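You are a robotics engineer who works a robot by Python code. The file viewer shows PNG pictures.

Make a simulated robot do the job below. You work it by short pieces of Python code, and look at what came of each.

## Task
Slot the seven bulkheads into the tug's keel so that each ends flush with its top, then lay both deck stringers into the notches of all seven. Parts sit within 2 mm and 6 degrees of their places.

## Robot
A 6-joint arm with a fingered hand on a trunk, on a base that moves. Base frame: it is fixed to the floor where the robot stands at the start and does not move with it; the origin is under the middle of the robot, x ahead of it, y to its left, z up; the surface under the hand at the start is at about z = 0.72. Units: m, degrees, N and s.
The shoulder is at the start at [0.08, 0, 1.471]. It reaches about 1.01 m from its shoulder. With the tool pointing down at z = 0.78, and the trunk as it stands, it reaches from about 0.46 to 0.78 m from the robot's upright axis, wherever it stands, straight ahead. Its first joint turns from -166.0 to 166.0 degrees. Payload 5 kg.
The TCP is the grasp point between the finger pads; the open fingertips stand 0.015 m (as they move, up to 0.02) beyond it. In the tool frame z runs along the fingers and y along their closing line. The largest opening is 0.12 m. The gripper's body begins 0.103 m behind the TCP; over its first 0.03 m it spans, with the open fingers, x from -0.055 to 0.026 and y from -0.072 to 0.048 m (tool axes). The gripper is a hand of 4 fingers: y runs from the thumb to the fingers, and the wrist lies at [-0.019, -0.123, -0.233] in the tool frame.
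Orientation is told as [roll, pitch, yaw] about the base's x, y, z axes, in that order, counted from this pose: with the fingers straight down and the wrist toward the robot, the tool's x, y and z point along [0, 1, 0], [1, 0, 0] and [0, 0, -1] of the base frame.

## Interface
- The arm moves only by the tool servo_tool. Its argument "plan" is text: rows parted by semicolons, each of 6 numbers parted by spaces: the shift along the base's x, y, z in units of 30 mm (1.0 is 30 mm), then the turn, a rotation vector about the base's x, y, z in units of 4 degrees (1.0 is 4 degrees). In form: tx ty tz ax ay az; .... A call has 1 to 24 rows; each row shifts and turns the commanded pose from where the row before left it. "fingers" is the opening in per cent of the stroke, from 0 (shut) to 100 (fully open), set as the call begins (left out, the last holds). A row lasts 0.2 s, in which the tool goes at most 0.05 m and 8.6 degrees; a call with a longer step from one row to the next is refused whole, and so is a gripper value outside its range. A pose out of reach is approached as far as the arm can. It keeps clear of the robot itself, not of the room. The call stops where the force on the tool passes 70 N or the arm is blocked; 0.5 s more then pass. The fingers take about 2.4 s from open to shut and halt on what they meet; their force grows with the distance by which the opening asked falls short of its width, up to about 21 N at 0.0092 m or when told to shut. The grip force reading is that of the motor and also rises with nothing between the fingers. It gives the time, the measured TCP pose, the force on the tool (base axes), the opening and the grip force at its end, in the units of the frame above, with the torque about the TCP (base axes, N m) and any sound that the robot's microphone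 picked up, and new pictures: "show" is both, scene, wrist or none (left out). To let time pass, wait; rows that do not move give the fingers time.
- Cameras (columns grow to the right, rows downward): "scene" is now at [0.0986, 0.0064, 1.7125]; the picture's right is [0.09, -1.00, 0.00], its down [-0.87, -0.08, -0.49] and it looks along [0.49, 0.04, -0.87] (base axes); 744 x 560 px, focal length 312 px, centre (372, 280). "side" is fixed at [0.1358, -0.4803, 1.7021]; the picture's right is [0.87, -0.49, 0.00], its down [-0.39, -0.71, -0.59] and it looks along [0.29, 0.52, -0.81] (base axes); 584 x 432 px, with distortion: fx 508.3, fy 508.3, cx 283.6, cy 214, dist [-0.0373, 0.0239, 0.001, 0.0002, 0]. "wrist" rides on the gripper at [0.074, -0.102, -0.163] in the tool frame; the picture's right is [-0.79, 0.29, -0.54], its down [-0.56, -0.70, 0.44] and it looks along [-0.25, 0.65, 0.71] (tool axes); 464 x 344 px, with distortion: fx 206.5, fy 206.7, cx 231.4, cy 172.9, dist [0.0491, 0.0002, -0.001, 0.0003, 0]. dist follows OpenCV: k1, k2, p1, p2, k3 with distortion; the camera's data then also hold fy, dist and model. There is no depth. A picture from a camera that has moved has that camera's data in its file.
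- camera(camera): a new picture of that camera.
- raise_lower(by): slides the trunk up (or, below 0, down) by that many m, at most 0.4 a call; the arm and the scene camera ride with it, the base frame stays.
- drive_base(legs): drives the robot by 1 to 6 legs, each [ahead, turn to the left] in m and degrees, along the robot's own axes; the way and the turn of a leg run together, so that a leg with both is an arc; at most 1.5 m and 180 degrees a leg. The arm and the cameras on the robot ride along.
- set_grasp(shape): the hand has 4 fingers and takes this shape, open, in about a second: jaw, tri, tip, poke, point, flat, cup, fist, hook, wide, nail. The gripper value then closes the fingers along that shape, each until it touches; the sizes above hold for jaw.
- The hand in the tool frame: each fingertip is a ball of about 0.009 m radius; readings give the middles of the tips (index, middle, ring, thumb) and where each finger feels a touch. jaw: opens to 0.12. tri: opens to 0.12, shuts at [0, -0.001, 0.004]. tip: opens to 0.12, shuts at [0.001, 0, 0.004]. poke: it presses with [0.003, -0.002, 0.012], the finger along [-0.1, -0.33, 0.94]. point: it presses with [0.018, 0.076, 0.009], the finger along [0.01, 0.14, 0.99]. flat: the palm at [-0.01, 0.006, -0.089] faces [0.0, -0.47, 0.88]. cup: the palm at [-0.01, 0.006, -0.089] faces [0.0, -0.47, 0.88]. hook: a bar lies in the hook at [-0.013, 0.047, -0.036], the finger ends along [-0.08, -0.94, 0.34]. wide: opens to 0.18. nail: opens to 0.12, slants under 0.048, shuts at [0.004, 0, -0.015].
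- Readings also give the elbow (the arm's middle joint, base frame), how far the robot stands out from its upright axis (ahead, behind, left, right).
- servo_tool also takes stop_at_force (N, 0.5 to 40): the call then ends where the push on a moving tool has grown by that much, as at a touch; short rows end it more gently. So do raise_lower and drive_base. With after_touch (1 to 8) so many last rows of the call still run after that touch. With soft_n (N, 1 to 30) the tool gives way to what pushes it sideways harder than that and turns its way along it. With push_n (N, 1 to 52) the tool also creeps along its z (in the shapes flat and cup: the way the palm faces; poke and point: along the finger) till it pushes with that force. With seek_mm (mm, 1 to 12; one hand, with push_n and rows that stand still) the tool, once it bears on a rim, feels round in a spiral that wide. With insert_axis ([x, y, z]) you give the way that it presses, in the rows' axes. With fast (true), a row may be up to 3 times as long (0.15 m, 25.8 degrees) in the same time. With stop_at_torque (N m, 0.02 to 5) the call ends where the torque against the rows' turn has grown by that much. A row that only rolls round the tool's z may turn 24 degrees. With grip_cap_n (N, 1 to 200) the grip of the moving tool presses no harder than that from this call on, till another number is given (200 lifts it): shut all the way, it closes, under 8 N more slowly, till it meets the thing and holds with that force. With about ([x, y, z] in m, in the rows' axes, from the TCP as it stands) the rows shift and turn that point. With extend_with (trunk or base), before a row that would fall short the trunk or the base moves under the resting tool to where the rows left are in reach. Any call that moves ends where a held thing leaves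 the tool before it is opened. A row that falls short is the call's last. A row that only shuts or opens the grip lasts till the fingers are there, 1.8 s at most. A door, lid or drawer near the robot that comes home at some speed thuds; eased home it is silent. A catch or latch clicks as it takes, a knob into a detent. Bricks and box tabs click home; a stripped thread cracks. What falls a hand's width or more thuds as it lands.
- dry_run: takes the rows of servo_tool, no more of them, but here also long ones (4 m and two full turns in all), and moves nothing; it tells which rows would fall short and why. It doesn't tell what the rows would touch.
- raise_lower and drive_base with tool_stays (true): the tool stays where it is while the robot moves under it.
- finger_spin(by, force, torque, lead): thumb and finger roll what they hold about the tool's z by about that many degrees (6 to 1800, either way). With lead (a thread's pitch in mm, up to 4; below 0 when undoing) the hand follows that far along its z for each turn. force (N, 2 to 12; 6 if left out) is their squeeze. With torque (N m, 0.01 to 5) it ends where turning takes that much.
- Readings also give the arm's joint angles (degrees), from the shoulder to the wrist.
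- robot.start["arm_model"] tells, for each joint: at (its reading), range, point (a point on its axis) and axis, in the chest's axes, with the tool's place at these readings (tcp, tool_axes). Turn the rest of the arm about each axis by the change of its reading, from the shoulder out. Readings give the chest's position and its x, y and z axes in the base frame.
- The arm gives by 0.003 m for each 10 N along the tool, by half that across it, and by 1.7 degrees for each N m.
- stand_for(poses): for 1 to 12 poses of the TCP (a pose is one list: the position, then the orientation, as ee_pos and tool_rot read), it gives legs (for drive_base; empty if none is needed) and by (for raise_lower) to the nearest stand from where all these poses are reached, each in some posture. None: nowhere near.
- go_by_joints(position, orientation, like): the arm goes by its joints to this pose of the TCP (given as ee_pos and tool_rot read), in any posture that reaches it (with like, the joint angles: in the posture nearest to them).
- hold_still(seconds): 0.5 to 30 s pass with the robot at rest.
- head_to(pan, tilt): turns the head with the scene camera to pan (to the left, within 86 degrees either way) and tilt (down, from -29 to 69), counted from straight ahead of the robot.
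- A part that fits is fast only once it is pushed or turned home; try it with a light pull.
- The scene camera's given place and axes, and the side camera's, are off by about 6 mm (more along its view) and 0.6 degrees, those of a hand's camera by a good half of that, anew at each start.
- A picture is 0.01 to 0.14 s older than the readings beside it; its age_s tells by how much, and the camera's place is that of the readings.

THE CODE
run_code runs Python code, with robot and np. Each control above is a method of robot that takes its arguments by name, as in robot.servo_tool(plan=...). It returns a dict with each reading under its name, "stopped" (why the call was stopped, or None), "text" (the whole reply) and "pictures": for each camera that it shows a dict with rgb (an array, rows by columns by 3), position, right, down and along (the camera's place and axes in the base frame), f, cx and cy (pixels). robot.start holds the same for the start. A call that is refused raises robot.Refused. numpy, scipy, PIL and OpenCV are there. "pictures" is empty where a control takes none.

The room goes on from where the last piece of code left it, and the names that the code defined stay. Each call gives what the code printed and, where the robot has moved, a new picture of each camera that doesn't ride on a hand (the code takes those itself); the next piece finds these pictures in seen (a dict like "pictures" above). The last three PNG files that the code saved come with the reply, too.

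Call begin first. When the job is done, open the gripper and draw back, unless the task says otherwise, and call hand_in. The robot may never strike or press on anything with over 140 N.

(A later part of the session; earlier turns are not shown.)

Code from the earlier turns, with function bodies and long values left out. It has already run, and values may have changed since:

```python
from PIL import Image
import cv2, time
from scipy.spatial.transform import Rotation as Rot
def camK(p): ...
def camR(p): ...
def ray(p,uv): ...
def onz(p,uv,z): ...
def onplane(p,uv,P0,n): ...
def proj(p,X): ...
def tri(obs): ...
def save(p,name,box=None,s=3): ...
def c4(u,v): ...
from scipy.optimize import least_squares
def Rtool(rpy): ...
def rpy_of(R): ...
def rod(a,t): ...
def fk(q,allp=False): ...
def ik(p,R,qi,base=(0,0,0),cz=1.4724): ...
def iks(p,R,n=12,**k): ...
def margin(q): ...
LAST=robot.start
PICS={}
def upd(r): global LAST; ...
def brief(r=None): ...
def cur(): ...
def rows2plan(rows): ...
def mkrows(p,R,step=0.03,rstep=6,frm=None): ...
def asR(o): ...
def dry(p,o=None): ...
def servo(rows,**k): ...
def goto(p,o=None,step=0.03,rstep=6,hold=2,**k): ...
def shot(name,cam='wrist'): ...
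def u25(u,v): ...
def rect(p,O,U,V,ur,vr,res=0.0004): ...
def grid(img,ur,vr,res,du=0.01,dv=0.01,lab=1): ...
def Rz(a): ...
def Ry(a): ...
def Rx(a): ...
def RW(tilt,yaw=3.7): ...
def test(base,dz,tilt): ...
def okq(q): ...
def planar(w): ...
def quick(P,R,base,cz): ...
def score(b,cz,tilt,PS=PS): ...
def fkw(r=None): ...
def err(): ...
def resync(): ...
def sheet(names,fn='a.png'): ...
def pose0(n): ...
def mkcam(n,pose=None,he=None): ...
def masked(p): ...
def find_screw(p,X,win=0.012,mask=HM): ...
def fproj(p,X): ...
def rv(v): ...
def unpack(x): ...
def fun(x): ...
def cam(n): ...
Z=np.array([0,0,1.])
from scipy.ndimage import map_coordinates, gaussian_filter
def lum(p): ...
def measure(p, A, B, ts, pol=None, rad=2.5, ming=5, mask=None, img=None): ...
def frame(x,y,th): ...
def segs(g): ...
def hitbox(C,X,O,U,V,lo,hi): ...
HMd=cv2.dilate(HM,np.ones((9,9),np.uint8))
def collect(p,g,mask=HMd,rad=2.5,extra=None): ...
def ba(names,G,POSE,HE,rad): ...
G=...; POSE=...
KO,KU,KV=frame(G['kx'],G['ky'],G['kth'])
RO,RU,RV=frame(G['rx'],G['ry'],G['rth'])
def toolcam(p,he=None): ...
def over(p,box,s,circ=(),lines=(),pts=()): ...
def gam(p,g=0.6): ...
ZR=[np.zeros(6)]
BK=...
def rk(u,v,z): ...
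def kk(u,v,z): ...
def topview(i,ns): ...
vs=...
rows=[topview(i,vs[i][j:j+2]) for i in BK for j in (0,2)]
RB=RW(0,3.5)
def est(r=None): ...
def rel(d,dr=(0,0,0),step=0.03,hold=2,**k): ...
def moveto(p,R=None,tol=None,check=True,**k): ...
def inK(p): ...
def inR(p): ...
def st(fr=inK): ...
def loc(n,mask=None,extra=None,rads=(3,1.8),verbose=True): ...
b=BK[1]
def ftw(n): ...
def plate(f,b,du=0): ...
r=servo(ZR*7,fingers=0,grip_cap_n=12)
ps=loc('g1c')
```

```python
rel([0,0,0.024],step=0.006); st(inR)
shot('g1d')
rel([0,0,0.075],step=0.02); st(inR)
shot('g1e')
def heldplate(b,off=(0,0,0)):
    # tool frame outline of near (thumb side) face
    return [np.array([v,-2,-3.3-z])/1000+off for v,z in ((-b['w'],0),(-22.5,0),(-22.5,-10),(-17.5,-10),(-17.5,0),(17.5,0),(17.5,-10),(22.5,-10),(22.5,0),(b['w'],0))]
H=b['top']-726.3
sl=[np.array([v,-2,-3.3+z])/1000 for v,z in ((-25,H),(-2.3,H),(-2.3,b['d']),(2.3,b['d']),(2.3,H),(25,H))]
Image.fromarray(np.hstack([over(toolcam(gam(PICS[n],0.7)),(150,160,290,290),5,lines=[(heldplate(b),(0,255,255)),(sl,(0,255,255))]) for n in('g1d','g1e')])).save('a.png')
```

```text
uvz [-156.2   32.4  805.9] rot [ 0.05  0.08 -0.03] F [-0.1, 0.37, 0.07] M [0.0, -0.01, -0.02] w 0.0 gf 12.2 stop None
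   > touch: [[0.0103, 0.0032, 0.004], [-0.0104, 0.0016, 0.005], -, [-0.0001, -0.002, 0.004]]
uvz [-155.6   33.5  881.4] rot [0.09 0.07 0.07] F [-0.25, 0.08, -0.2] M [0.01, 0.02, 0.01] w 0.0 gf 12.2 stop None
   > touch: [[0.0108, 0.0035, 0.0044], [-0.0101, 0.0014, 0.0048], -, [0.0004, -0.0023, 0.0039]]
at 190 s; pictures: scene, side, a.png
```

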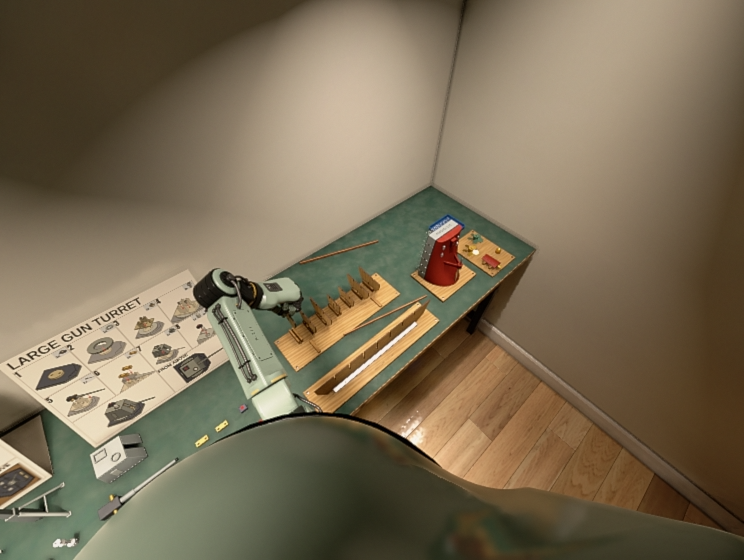

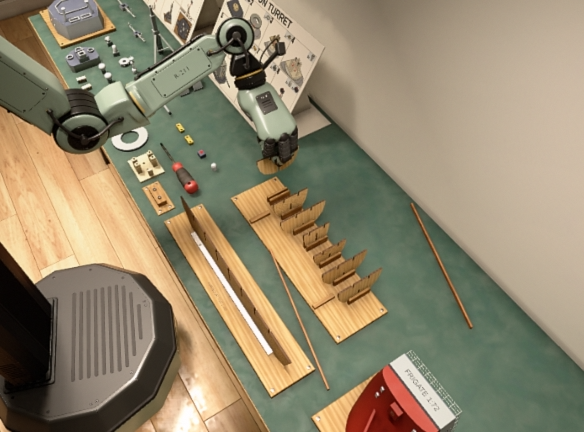

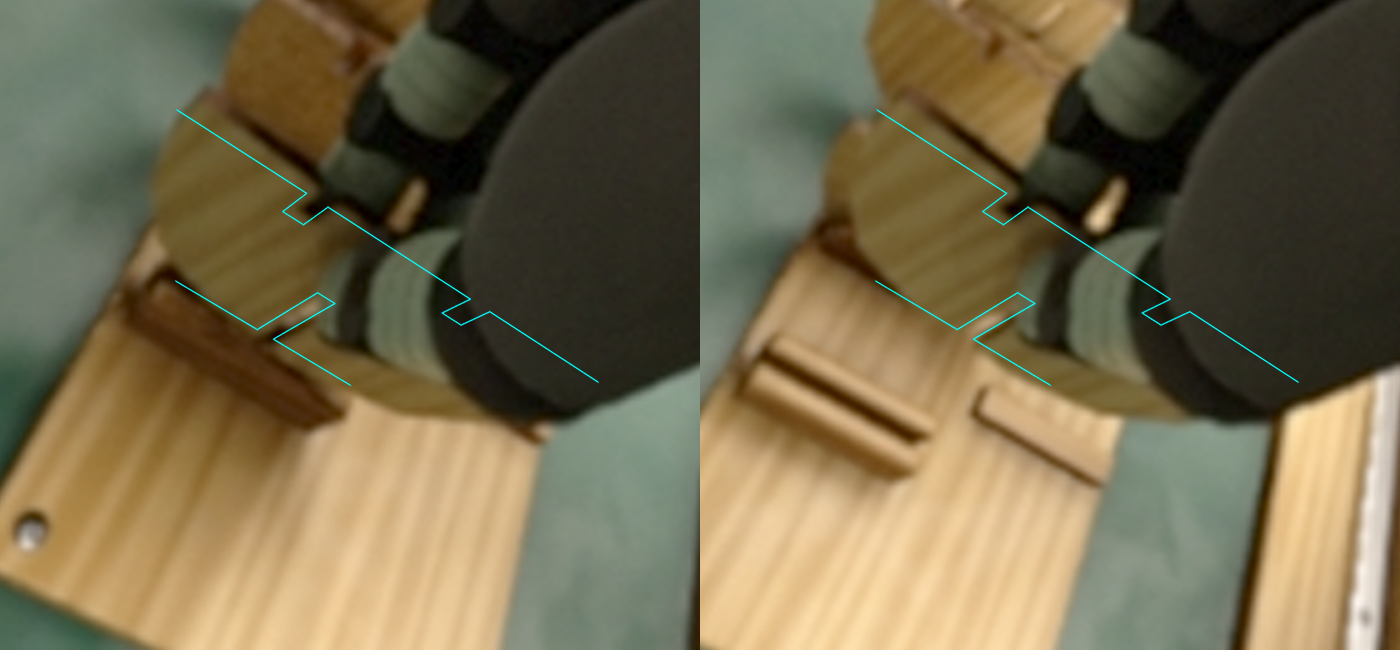

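```python
def ppose(x):  # plate frame in tool frame: origin top centre; axes a,n,h
    R=Rz(x[3])@Rx(x[4])@Ry(x[5]); piv=np.array([0,0,0.0043])
    return piv+R@(np.array([x[0],x[1],x[2]])/1000-piv),R
def psegs(b,H):
    w=b['w']; d=b['d']
    return {'t1':((25,-2,0),(w-3,-2,0),8,(0,0,1)),'t2':((25,2,0),(w-3,2,0),8,None),'b1':((5,-2,H),(17,-2,H),5,None),'b2':((-17,-2,H),(-5,-2,H),5,None),
            's1':((2.3,-2,max(d+6,H-22)),(2.3,-2,H-3),4,None),'s2':((-2.3,-2,max(d+6,H-22)),(-2.3,-2,H-3),4,None)}
def fit_held(n,b,x0,prior,verbose=True,use=None):
    p=toolcam(PICS[n]); H=b['top']-726.3; S=psegs(b,H); x=np.array(x0,float); I=gaussian_filter(np.log(p['rgb'].astype(float)@[.299,.587,.114]+10)*80,0.5)
    sd=np.array([0.8,0.4,0.4,6,4,0.5])
    for rad in (2.2,1.6,1.4):
        t,R=ppose(x); P=[];UV=[];NN=[];KK=[]
        for k,(A,B,m,pol) in S.items():
            if use and k not in use: continue
            A=np.array(A)/1000;B=np.array(B)/1000
            for q in measure(p,t+R@A,t+R@B,(np.arange(m)+.5)/m,pol=None if pol is None else R@pol,rad=rad,ming=4,img=I):
                P.append(A+(B-A)*q[0]);UV.append(q[1]);NN.append(q[2]);KK.append(k)
        P=np.array(P);UV=np.array(UV);NN=np.array(NN)
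        def f(x):
            t,R=ppose(x); return np.r_[((fproj(p,t+P@R.T)-UV)*NN).sum(1)/0.35,(x-prior)/sd]
        s=least_squares(f,x,loss='soft_l1'); x=s.x
    if verbose: print('held',n,x.round(2),'sd',np.sqrt(np.diag(np.linalg.inv(s.jac.T@s.jac))).round(2),{k:(KK.count(k),round(float(np.mean([r for r,j in zip(s.fun,KK) if j==k]))*.35,2)) for k in S if k in KK})
    return x
def heldlines(b,x,T=None):
    t,R=ppose(x); H=b['top']-726.3; w=b['w']; d=b['d']
    if T is not None: t,R=T[0]+T[1]@t,T[1]@R
    F=lambda L:t+np.array(L,float)/1000@R.T
    return [(F([(17.5,-2,0),(17.5,-2,10),(22.5,-2,10),(22.5,-2,0),(w,-2,0),(w,2,0),(22.5,2,0)]),(0,255,255)),(F([(-20,-2,H),(-2.3,-2,H),(-2.3,-2,d),(2.3,-2,d),(2.3,-2,H),(20,-2,H)]),(0,255,255))]
pr=np.array([-0.5,0,-3.3,0,0,0])
X1=fit_held('g1d',b,[-0.5,0,-3.3,3.5,0,0],pr); X2=fit_held('g1e',b,X1,pr)
moveto(kk(-104,0,895),RB); st(); shot('g1f'); X3=fit_held('g1f',b,X2,pr)
Image.fromarray(np.hstack([over(toolcam(gam(PICS[n],0.7)),(165,165,265,265),7,lines=heldlines(b,x)) for n,x in(('g1e',X2),('g1f',X3))])).save('a.png')
```

```text
held g1d [ 0.47 -0.32 -3.04  0.91  0.23  0.28] sd [0.48 0.51 0.5  1.04 0.47 0.6 ] {'t2': (7, 0.06), 'b1': (5, 0.01), 's1': (2, 0.34), 's2': (3, -0.28)}
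held g1e [ 0.53  0.1  -3.3  -0.19  2.66  0.33] sd [0.5  0.36 0.37 0.78 0.54 0.62] {'t2': (6, -0.02), 'b1': (2, 0.37), 'b2': (5, -0.12), 's1': (4, 0.32), 's2': (4, -0.41)}
uvz [-105.    -1.8  895.1] rot [0.17 0.15 0.11] F [-0.26, -0.43, -0.12] M [-0.03, -0.04, 0.03] w 0.0 gf 11.7 stop None
   > touch: [[0.011, 0.0024, 0.0042], [-0.0094, 0.0015, 0.0053], -, [0.0001, -0.002, 0.0038]]
held g1f [ 0.3  -0.22 -3.06  0.61  1.81  0.15] sd [0.44 0.47 0.49 0.95 0.77 0.51] {'t2': (2, 0.1), 'b1': (1, -0.73), 'b2': (5, 0.13), 's1': (4, 0.24), 's2': (4, -0.33)}
at 192 s; pictures: scene, side, a.png
```

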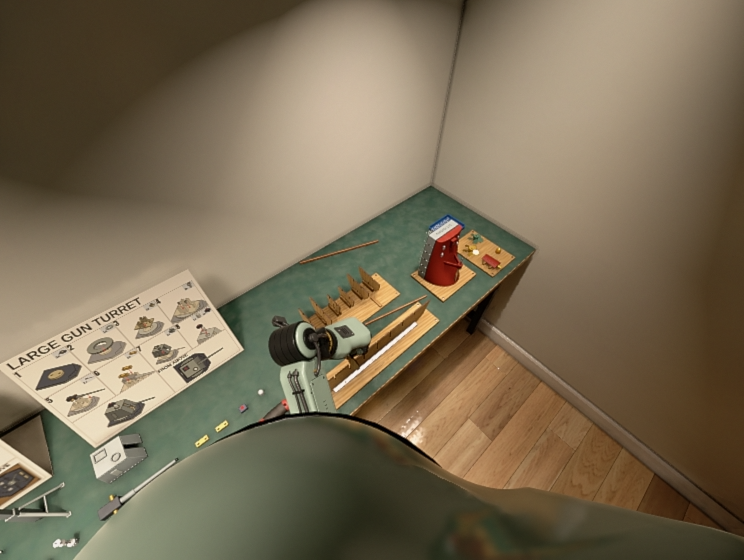

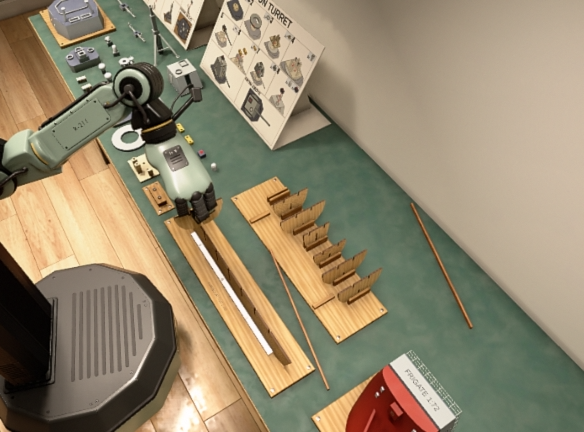

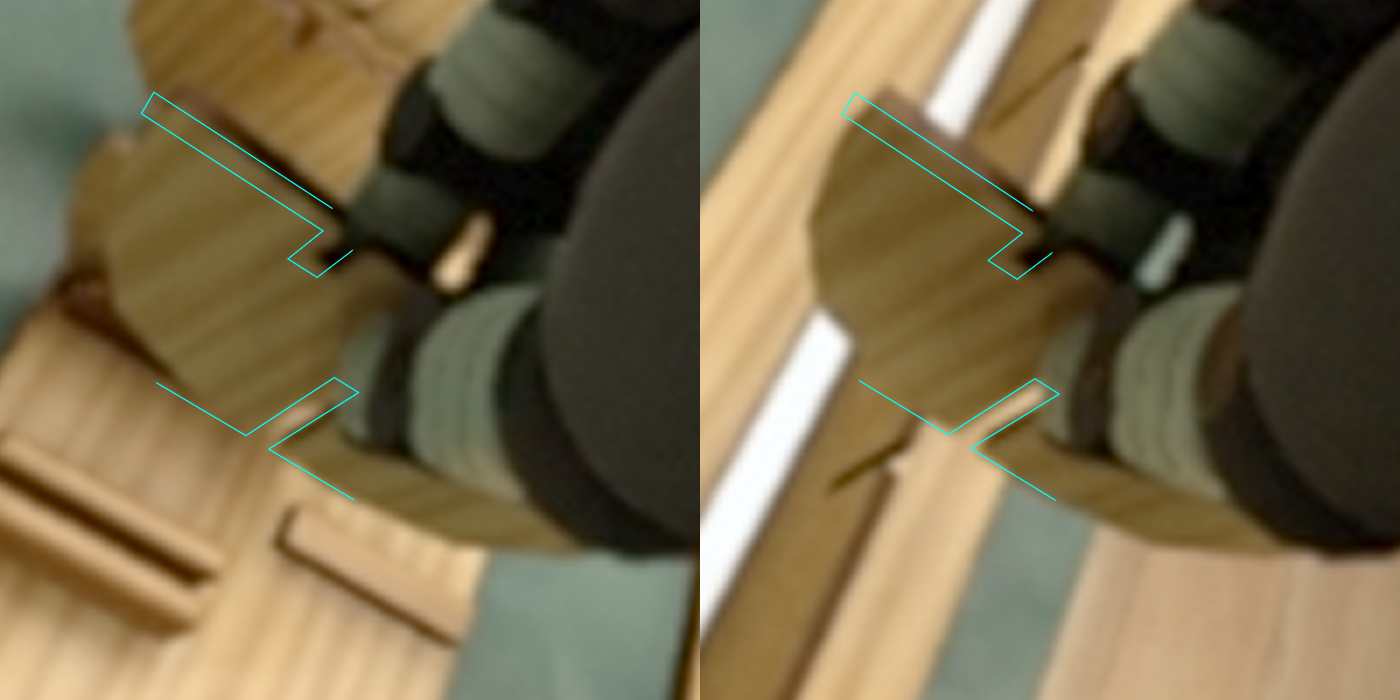

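```python
def faceview(i,n,res=0.00029,ur=(-0.066,0.066),vr=(0.724,0.802)):
    b=BK[i]; p=gam(cam(n),0.75); side=np.sign((p['position']-rk(b['u'],0,0))@RU)
    im=grid(rect(masked(p),rk(b['u']+side*2,b['v'],0),RV,Z,ur,vr,res),ur,vr,res,0.01,0.01,2).copy()
    for z in (b['top'],b['top']-b['d']): im[int((vr[1]-z/1000)/res),::6]=(255,255,255)
    for x in (-b['w'],-20,0,20,b['w']): im[::6,int((x/1000-ur[0])/res)]=(255,255,255)
    return cv2.putText(im,'R%d %s'%(i,n),(330,255),0,0.5,(255,255,255))
for i,t_,u_ in zip(range(1,8),(788,791,794,790.5,781,794,794),(-156.5,-104.2,-52.6,-1,51.4,104,155.7)): BK[i]['top']=t_; BK[i]['u']=u_
vs={1:['t0','t7','r1'],2:['k6','t7','g1a'],3:['t7','r1','g1a'],4:['r0','r2','g1a'],5:['r0','r2','r3'],6:['r2','r3','r4'],7:['r4','r5','r9']}
rows=[np.hstack([faceview(i,n) for n in vs[i]]) for i in BK]
Image.fromarray(np.vstack(rows[:4])).save('a.png');Image.fromarray(np.vstack(rows[4:])).save('b.png')
```

```text
at 192 s; pictures: a.png, b.png
```

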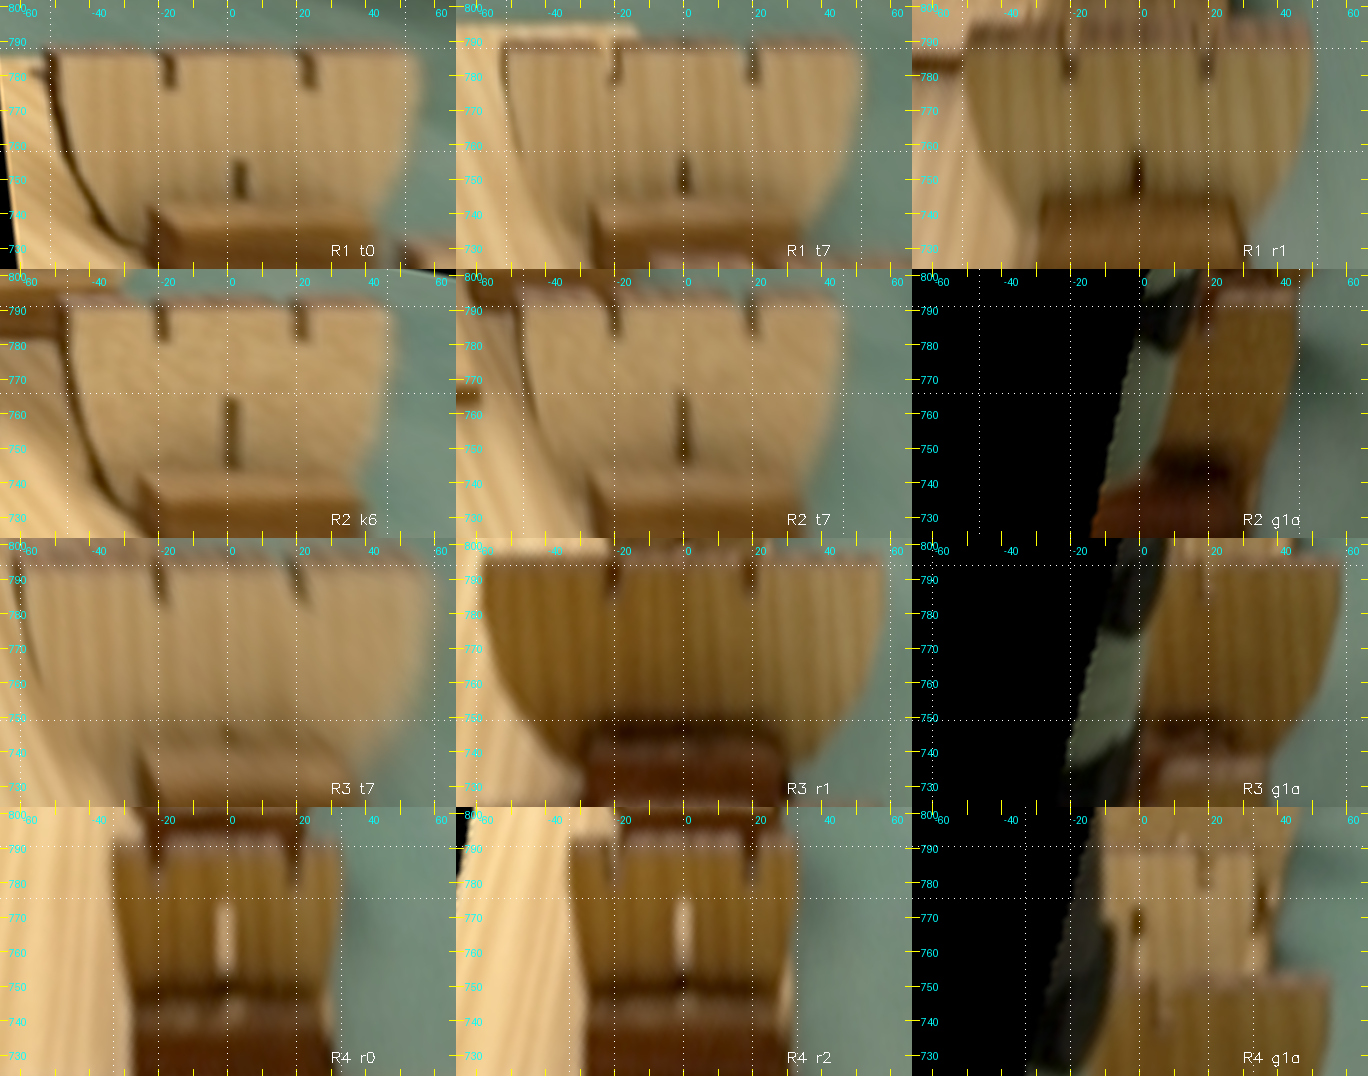

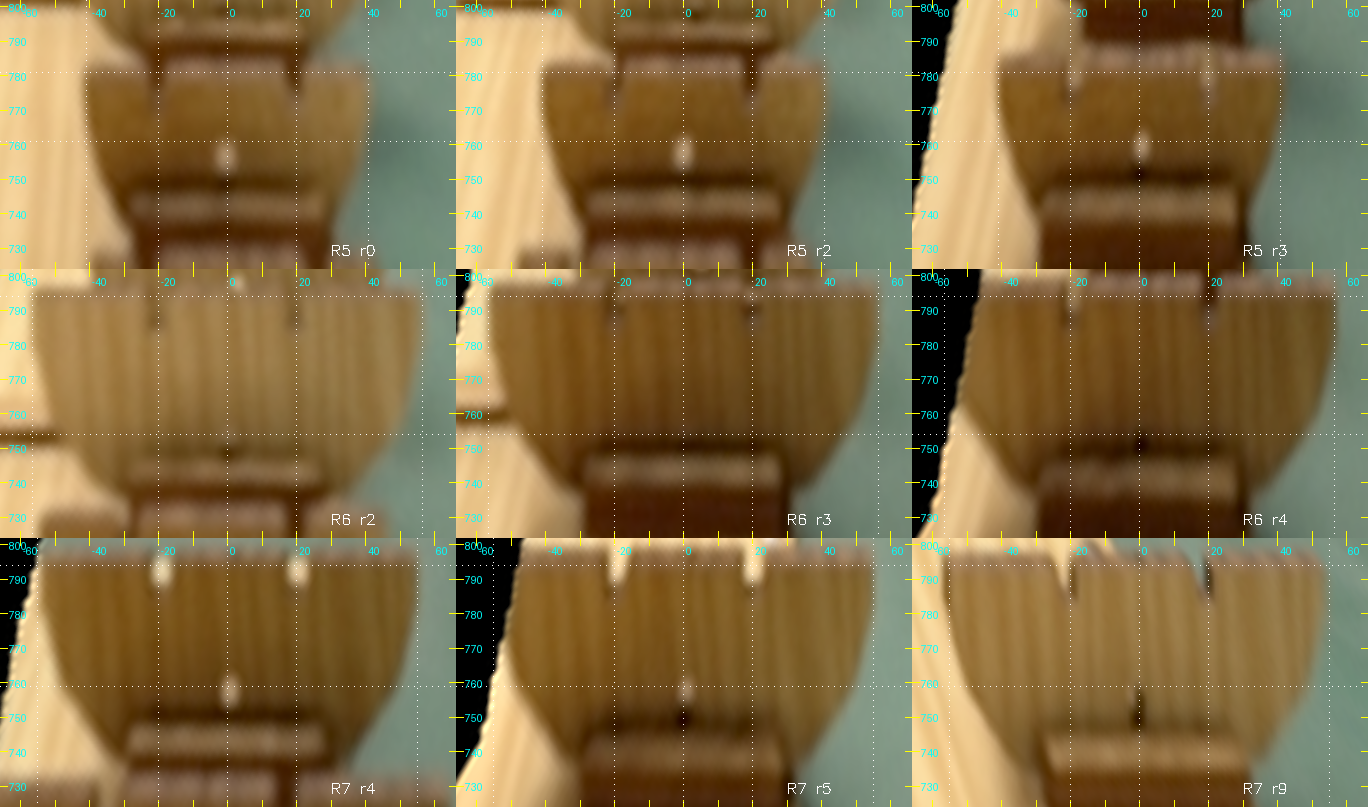

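```python
for i,t_,w_ in zip(range(1,8),(787.5,790.5,794,790.5,781,794,794),(50.7,46,59.3,33,41,56.5,54.5)): BK[i]['top']=t_; BK[i]['w']=w_
BK[1]['v']=32.5
def psegs(b,H):
    w=b['w']; d=b['d']
    return {'t2':((25,2,0),(w-2,2,0),8,None),'b1':((5,-2,H),(15,-2,H),4,(0,0,1)),'b2':((-15,-2,H),(-5,-2,H),4,(0,0,1)),
            's1':((2.3,-2,max(d+3,H-22)),(2.3,-2,H-3),4,(-1,0,0)),'e':((w,-2,3),(w-0.9,-2,14),4,None)}
pr=np.array([-0.7,0.1,-4.7,0,0,0])
X2=fit_held('g1e',b,[-0.7,0.1,-4.7,2.5,0,0],pr); X3=fit_held('g1f',b,[-0.7,0.1,-4.7,2.5,0,0],pr); X0=fit_held('g1c',b,pr,pr,use=['t2','e'])
Image.fromarray(np.hstack([over(toolcam(gam(PICS[n],0.7)),(165,165,265,265),7,lines=heldlines(b,x)) for n,x in(('g1e',X2),('g1f',X3))])).save('a.png')
```

```text
held g1e [ 0.44 -0.48 -4.55  5.18  0.77 -1.08] sd [0.21 0.67 0.43 1.33 1.01 0.49] {'t2': (8, 0.03), 'b2': (4, 0.02), 's1': (4, -0.13), 'e': (3, -0.17)}
held g1f [-0.75 -0.21 -4.41  3.75  1.19  0.33] sd [0.17 0.46 0.49 0.92 0.64 0.36] {'t2': (8, 0.06), 'b1': (1, 0.11), 'b2': (4, -0.07), 's1': (4, 0.07), 'e': (4, 0.06)}
held g1c [-1.64  0.03 -4.67  0.49 -1.21  0.14] sd [0.26 0.38 0.39 1.04 3.68 0.53] {'t2': (7, 0.01), 'e': (4, 0.03)}
at 192 s; pictures: a.png
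```

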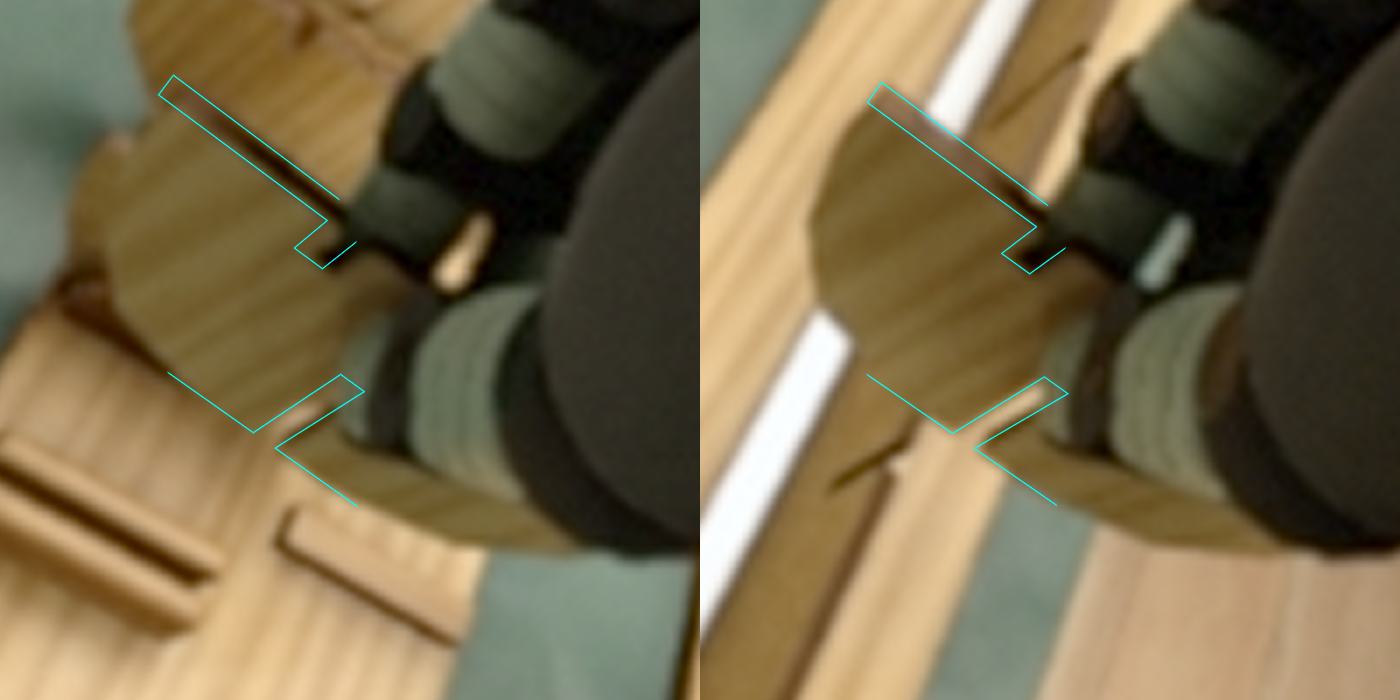

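```python
def toolfor(x,u,v,ztop):
    t,R=ppose(x); Rw=RB@R.T; return kk(u,v,ztop)-Rw@t,Rw
def platepos(x,T,b):
    t,R=ppose(x); H=b['top']-726.3; o=T[0]+T[1]@t; Rw=T[1]@R
    return inK(o),inK(o+Rw@[0,0,H/1000]),np.degrees(Rot.from_matrix(Rw@RB.T).as_rotvec())
def keellines(u):
    L=[]
    for v in (2,-2):
        L.append(([kk(u-40,v,810),kk(u-2.3,v,810)],(255,0,255))); L.append(([kk(u+40,v,810),kk(u+2.3,v,810)],(255,0,255)))
    d=SD[int(round(u/52))+3]
    L.append(([kk(u-2.3,-2,810),kk(u-2.3,2,810),kk(u-2.3,2,810-d),kk(u+2.3,2,810-d),kk(u+2.3,2,810),kk(u+2.3,-2,810)],(255,0,255))); return L
SD=[20,30,40,45,35,25,15]
PLACED=[]
def occl(C,X):
    o=np.zeros(len(X),bool)
    for i in PLACED:
        bb=BK[i]; u=(bb['slot']-4)*52; o|=hitbox(C,X,KO,KU,KV,[u-5,-bb['w']-3,740],[u+5,bb['w']+3,814])
    return o
def heldmask(b,x):
    t,R=ppose(x); H=b['top']-726.3; w=b['w']+3
    P=t+np.array([(a,n,h) for a in(-w,w) for n in(-4,4) for h in(-3,H+3)])/1000@R.T
    m=HMd.copy(); cv2.fillConvexPoly(m,cv2.convexHull(fproj(toolcam(PICS['r0']),P).astype(np.int32)),1); return m
def look(n,b,x,pr,refit=True,use=None,box=(165,165,265,265),s=7):
    shot(n)
    if refit: x=fit_held(n,b,x,pr,use=use)
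    T=loc(n,mask=heldmask(b,x),extra=occl); a,c,r=platepos(x,T,b); u=(b['slot']-4)*52
    print('plate top',(a-[u,0,810]).round(2),'bottom',(c-[u,0,810]).round(2),'rot',r.round(2))
    p=gam(cam(n),0.7)
    Image.fromarray(np.hstack([over(p,box,s),over(p,box,s,lines=heldlines(b,x,T)+keellines(u))])).save('a.png'); return x,T
X=X3; H=b['top']-726.3; U=(b['slot']-4)*52
moveto(*toolfor(X,U,0,810+H+12)); moveto(*toolfor(X,U,0,810+H+4),tol=0.0005,step=0.004); st()
X,T=look('i1a',b,X,pr)
```

```text
uvz [-103.7    1.   870.9] rot [-0.85  0.27  3.64] F [0.77, 0.1, 0.09] M [0.01, 0.03, 0.02] w 0.0 gf 12.4 stop None
   > touch: [[0.0105, 0.0025, 0.0035], [-0.0103, 0.0007, 0.0044], -, [-0.0001, -0.0023, 0.004]]
held i1a [-0.62 -0.13 -4.49  3.41  1.42  0.1 ] sd [0.17 0.39 0.43 0.78 0.51 0.35] {'t2': (8, 0.04), 'b1': (2, -0.11), 'b2': (4, 0.04), 's1': (4, -0.0), 'e': (4, 0.04)}
loc i1a 115 mad 0.11 [-0.85 -0.62 -0.97  0.08  0.01 -0.02] sd [0.12 0.45 0.31]
plate top [ 0.84 -0.49 64.47] bottom [ 0.13 -0.7   3.27] rot [0.65 0.23 0.2 ]
at 195 s; pictures: scene, side, a.png
```

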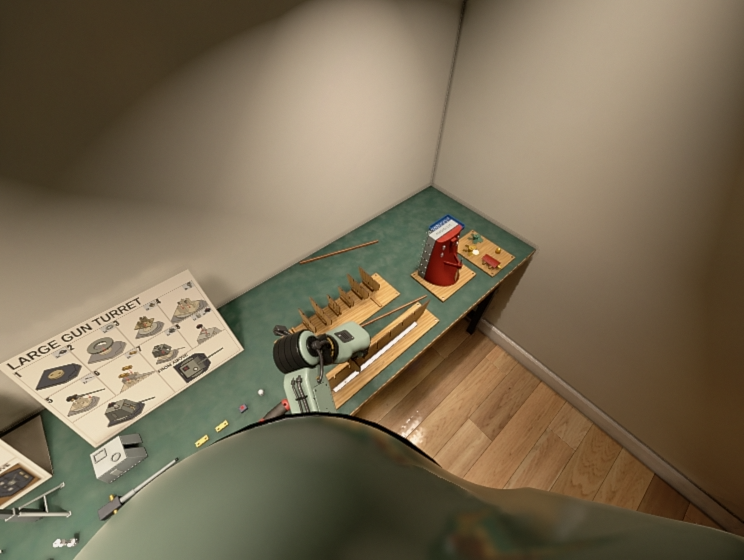

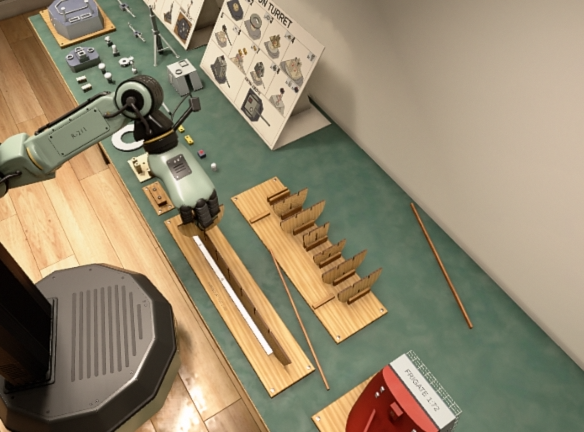

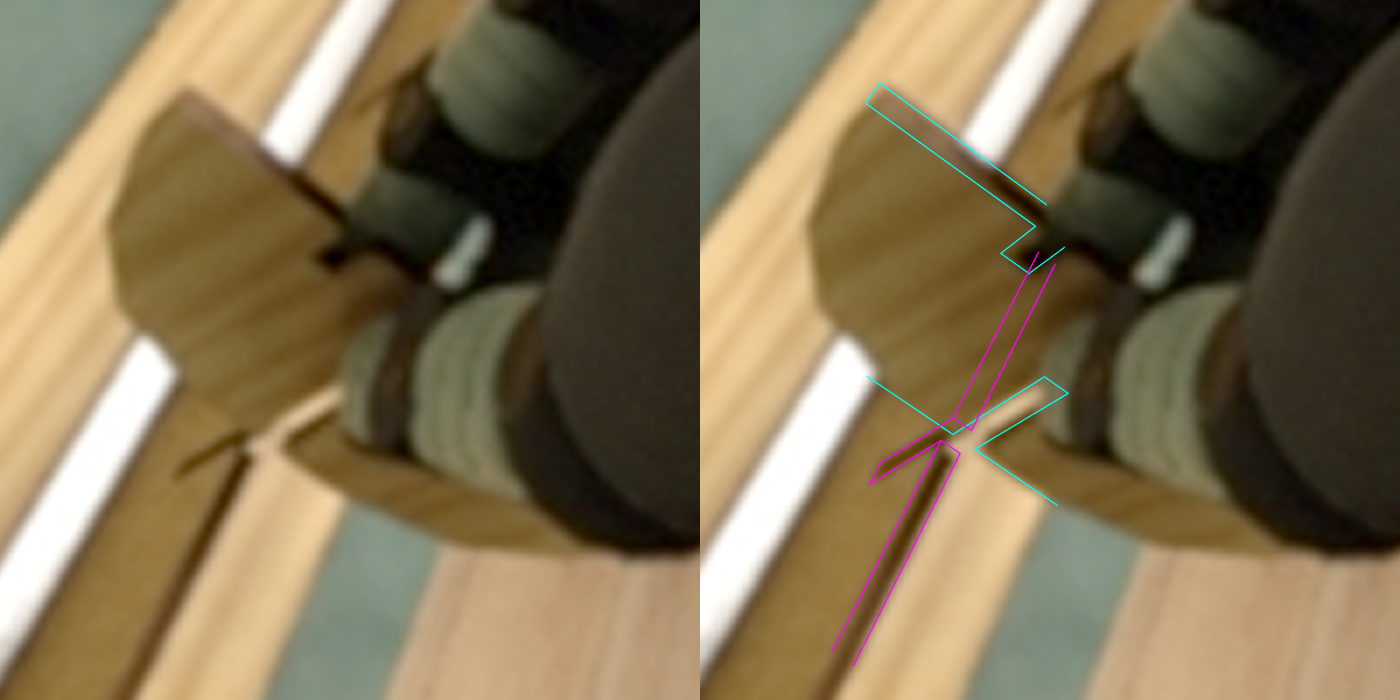

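```python
def relK(du,dv,dz,**k): return rel((KU*du+KV*dv+Z*dz)/1000,**k)
relK(-0.5,0.7,0); st()
relK(0,0,-12,step=0.002,stop_at_force=2.5); st()
X,T=look('i1b',b,X,pr,refit=False)
```

```text
uvz [-104.5    0.9  870.8] rot [-0.8   0.34  3.69] F [0.23, -0.15, 0.19] M [-0.02, -0.03, -0.01] w 0.0 gf 12.0 stop None
   > touch: [[0.0116, 0.0025, 0.0044], [-0.01, 0.0014, 0.0055], -, [0.0005, -0.0022, 0.0039]]
uvz [-104.     1.2  860.2] rot [-0.84  0.31  3.58] F [0.17, -0.28, -0.24] M [-0.01, 0.0, -0.03] w 0.0 gf 11.7 stop None
   > touch: [[0.0109, 0.0036, 0.0037], [-0.0104, 0.0004, 0.0047], -, [-0.0005, -0.0024, 0.0039]]
loc i1b 114 mad 0.12 [-0.66 -1.02 -0.75  0.12 -0.    0.02] sd [0.11 0.57 0.31]
plate top [ 1.03 -0.12 53.97] bottom [ 0.26 -0.37 -7.22] rot [0.71 0.27 0.18]
at 198 s; pictures: scene, side, a.png
```

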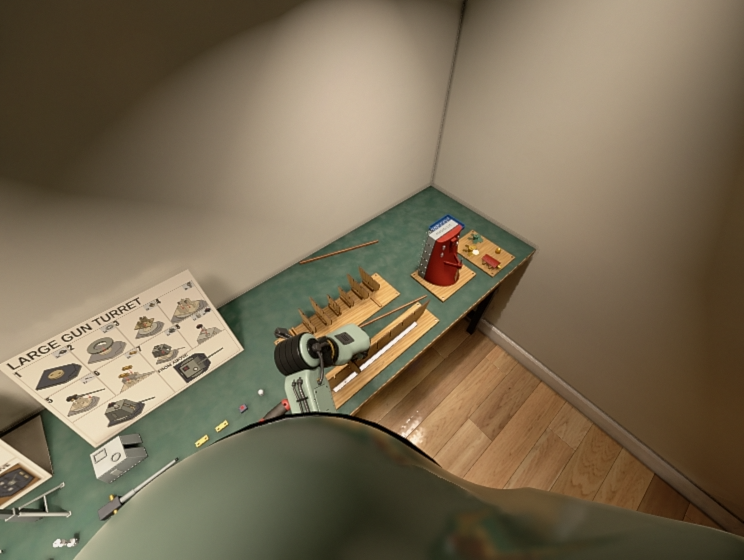

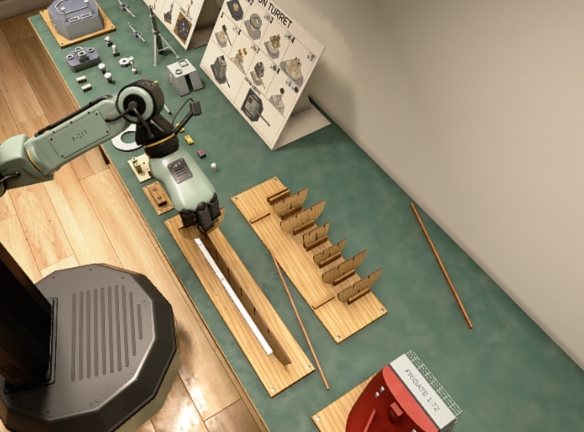

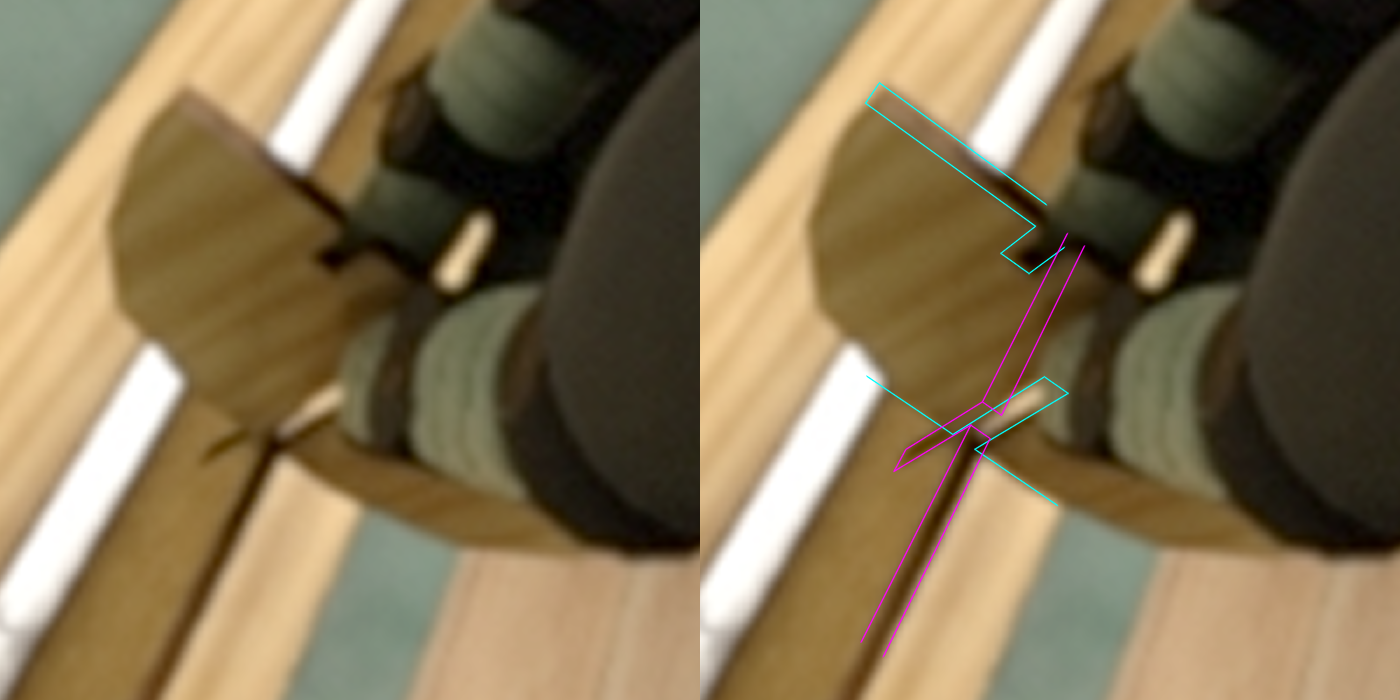

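```python
relK(-0.7,0.2,-16,step=0.003,stop_at_force=2.5); st()
if not LAST['stopped']:
    relK(0,0,826.5-inK(est()[0])[2],step=0.002,stop_at_force=2.5); st()
X,T=look('i1c',b,X,pr,refit=False)
```

```text
uvz [-104.8    2.   842.7] rot [-0.8   0.35  3.67] F [-0.22, -0.01, -0.14] M [-0.02, 0.02, 0.03] w 0.0 gf 11.7 stop None
   > touch: [[0.0108, 0.0026, 0.004], [-0.0101, 0.0007, 0.0047], -, [0.0001, -0.0014, 0.0043]]
STOPPED stopped in row 6: the force on the tool changed by as much as was asked; the commanded pose now lies on the row's line, as far along as the tool got
uvz [-104.9    1.4  836.4] rot [-0.82  0.32  3.6 ] F [-0.1, 0.6, 1.4] M [-0.03, -0.01, 0.0] w 0.0 gf 12.3 stop stopped in row 6: the force on the tool changed by as much as was asked; the commanded pose now lies on the row's line, as far along as the tool got
   > touch: [[0.0108, 0.0029, 0.0039], [-0.0095, 0.0016, 0.0052], -, [0.0, -0.0017, 0.0038]]
   > stopped in row 6: the force on the tool changed by as much as was asked; the commanded pose now lies on the row's line, as far along as the tool got
loc i1c 102 mad 0.11 [-0.32 -0.99 -0.71  0.16  0.    0.01] sd [0.1  0.44 0.27]
plate top [ 0.09  0.44 30.21] bottom [ -0.74   0.18 -30.98] rot [0.76 0.28 0.19]
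at 201 s; pictures: scene, side, a.png
```

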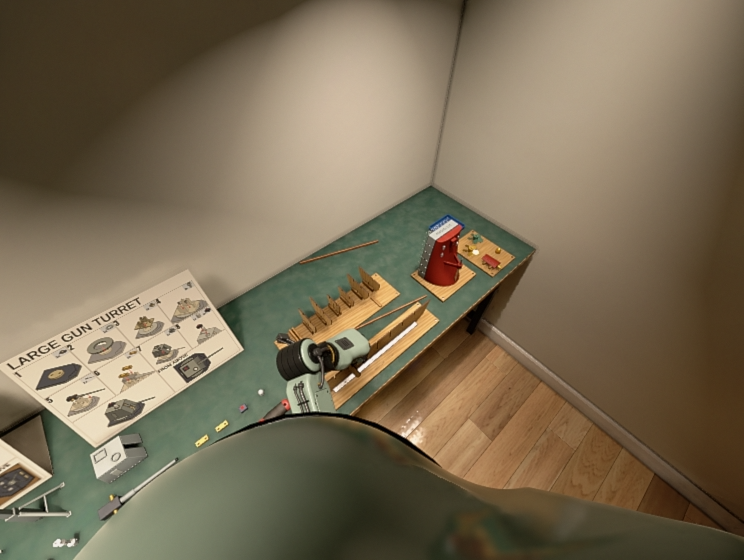

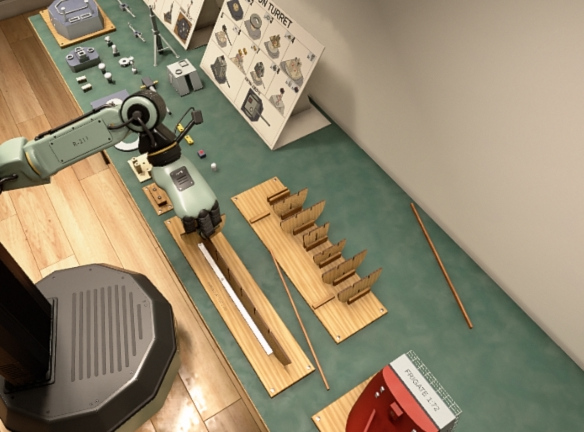

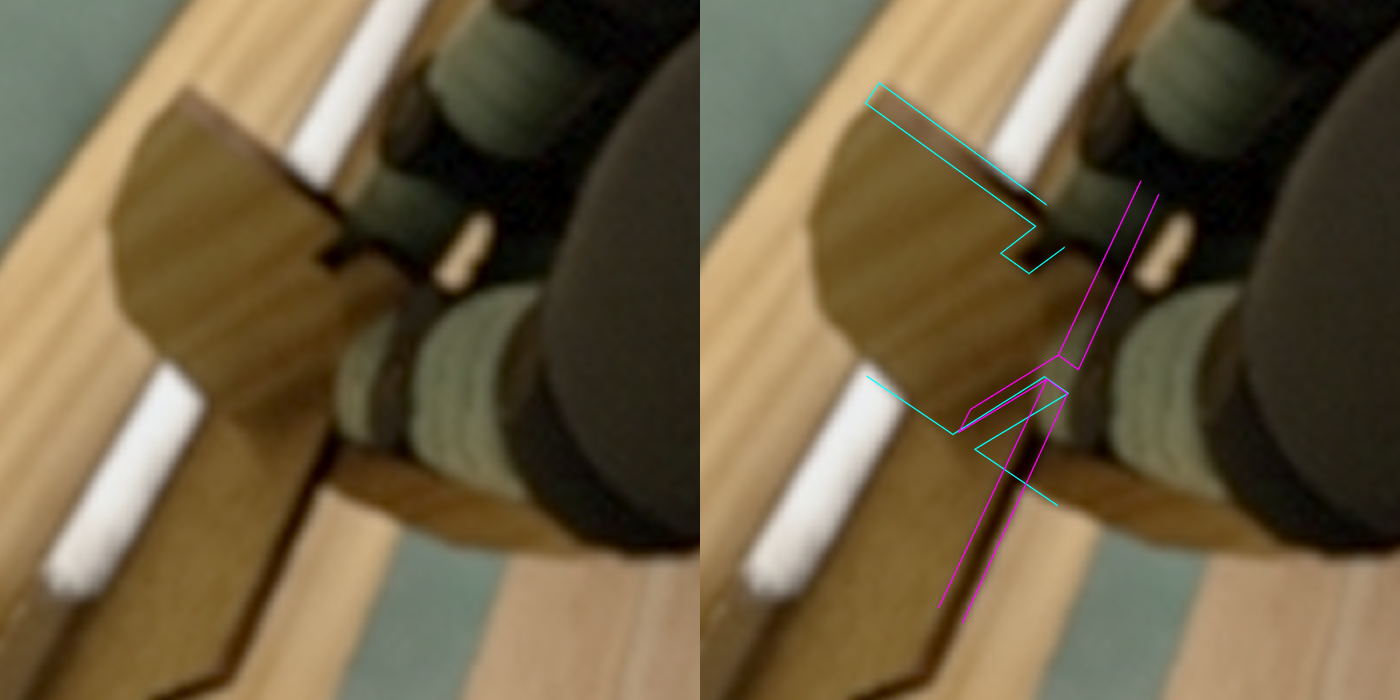

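```python
def zt(): return inK(est()[0])[2]
def probe(offs,zc,F=2.5):
    # zc: TCP height at the catch; offs absolute offsets from the present place
    o=np.zeros(2)
    for q in offs:
        relK(0,0,zc+2.5-zt(),hold=0); d=np.array(q)-o; o=np.array(q,float)
        relK(d[0],d[1],0,hold=2)
        r=servo([np.r_[0,0,-0.001,0,0,0]]*7+ZR*2,stop_at_force=F)
        print(q,inK(est()[0]).round(1),r.get('mean force',r['force']),'stop' if r['stopped'] else 'FREE')
        if not r['stopped'] or zt()<zc-2.5: return True
    return False
ok=probe([(0.7,-0.3),(1.4,-0.3),(-0.7,-0.3),(0,-0.9),(0,0.6)],836.6)
X,T=look('i1d',b,X,pr,refit=False)
```

```text
(0.7, -0.3) [-104.3    1.7  835.1] [-0.1, 0.4, 0.8] stop
(1.4, -0.3) [-103.4    1.1  833. ] [-0.14, 0.18, -0.05] FREE
loc i1d 100 mad 0.11 [-0.36 -1.38 -0.83  0.08 -0.   -0.02] sd [0.1  0.42 0.27]
plate top [ 1.99  0.1  26.64] bottom [  1.19  -0.16 -34.56] rot [0.73 0.29 0.2 ]
at 208 s; pictures: scene, side, a.png
```

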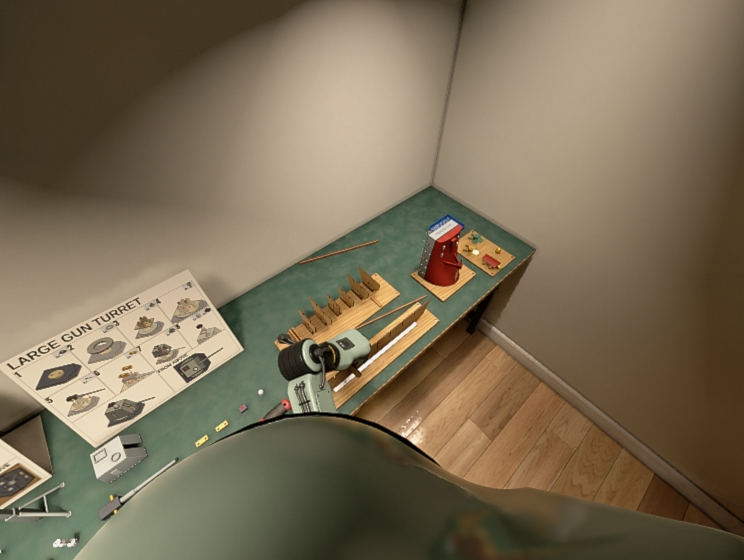

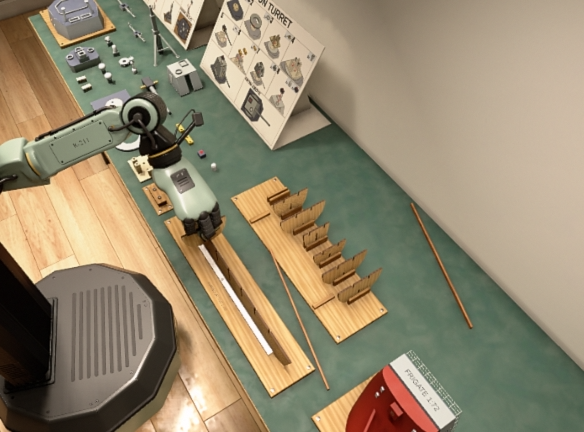

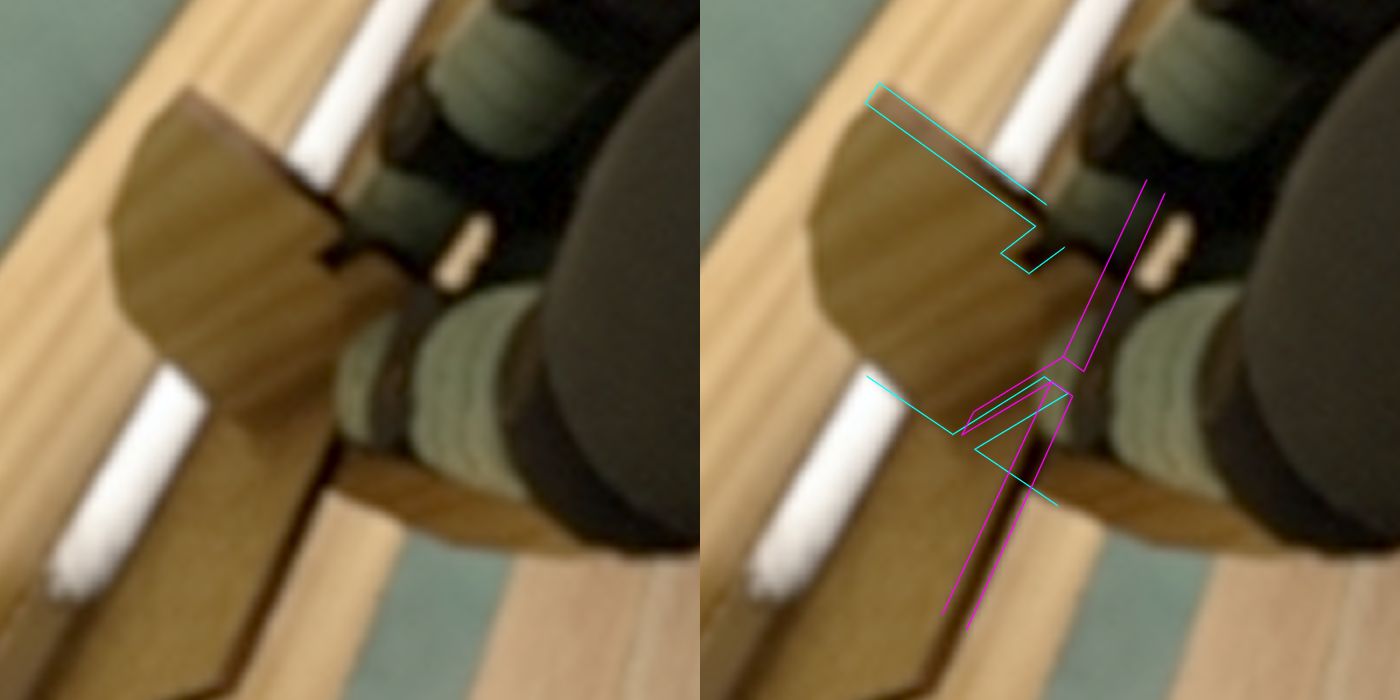

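```python
relK(0,0,826-zt(),step=0.0015,stop_at_force=3,hold=3); st()
X,T=look('i1e',b,X,pr,refit=False)
```

```text
STOPPED stopped in row 6: the force on the tool changed by as much as was asked; the commanded pose now lies on the row's line, as far along as the tool got
uvz [-104.2    1.9  827.4] rot [-0.76  0.32  3.69] F [1.2, -1.1, 0.1] M [-0.05, -0.01, -0.01] w 0.0 gf 12.7 stop stopped in row 6: the force on the tool changed by as much as was asked; the commanded pose now lies on the row's line, as far along as the tool got
   > touch: [[0.0115, 0.0035, 0.0039], [-0.0097, 0.0006, 0.0049], -, [-0.0005, -0.0019, 0.0036]]
   > stopped in row 6: the force on the tool changed by as much as was asked; the commanded pose now lies on the row's line, as far along as the tool got
loc i1e 99 mad 0.12 [-1.01 -1.38 -1.    0.07  0.   -0.06] sd [0.09 0.35 0.26]
plate top [ 1.2   0.25 20.85] bottom [  0.41  -0.02 -40.34] rot [0.72 0.29 0.21]
at 209 s; pictures: scene, side, a.png
```

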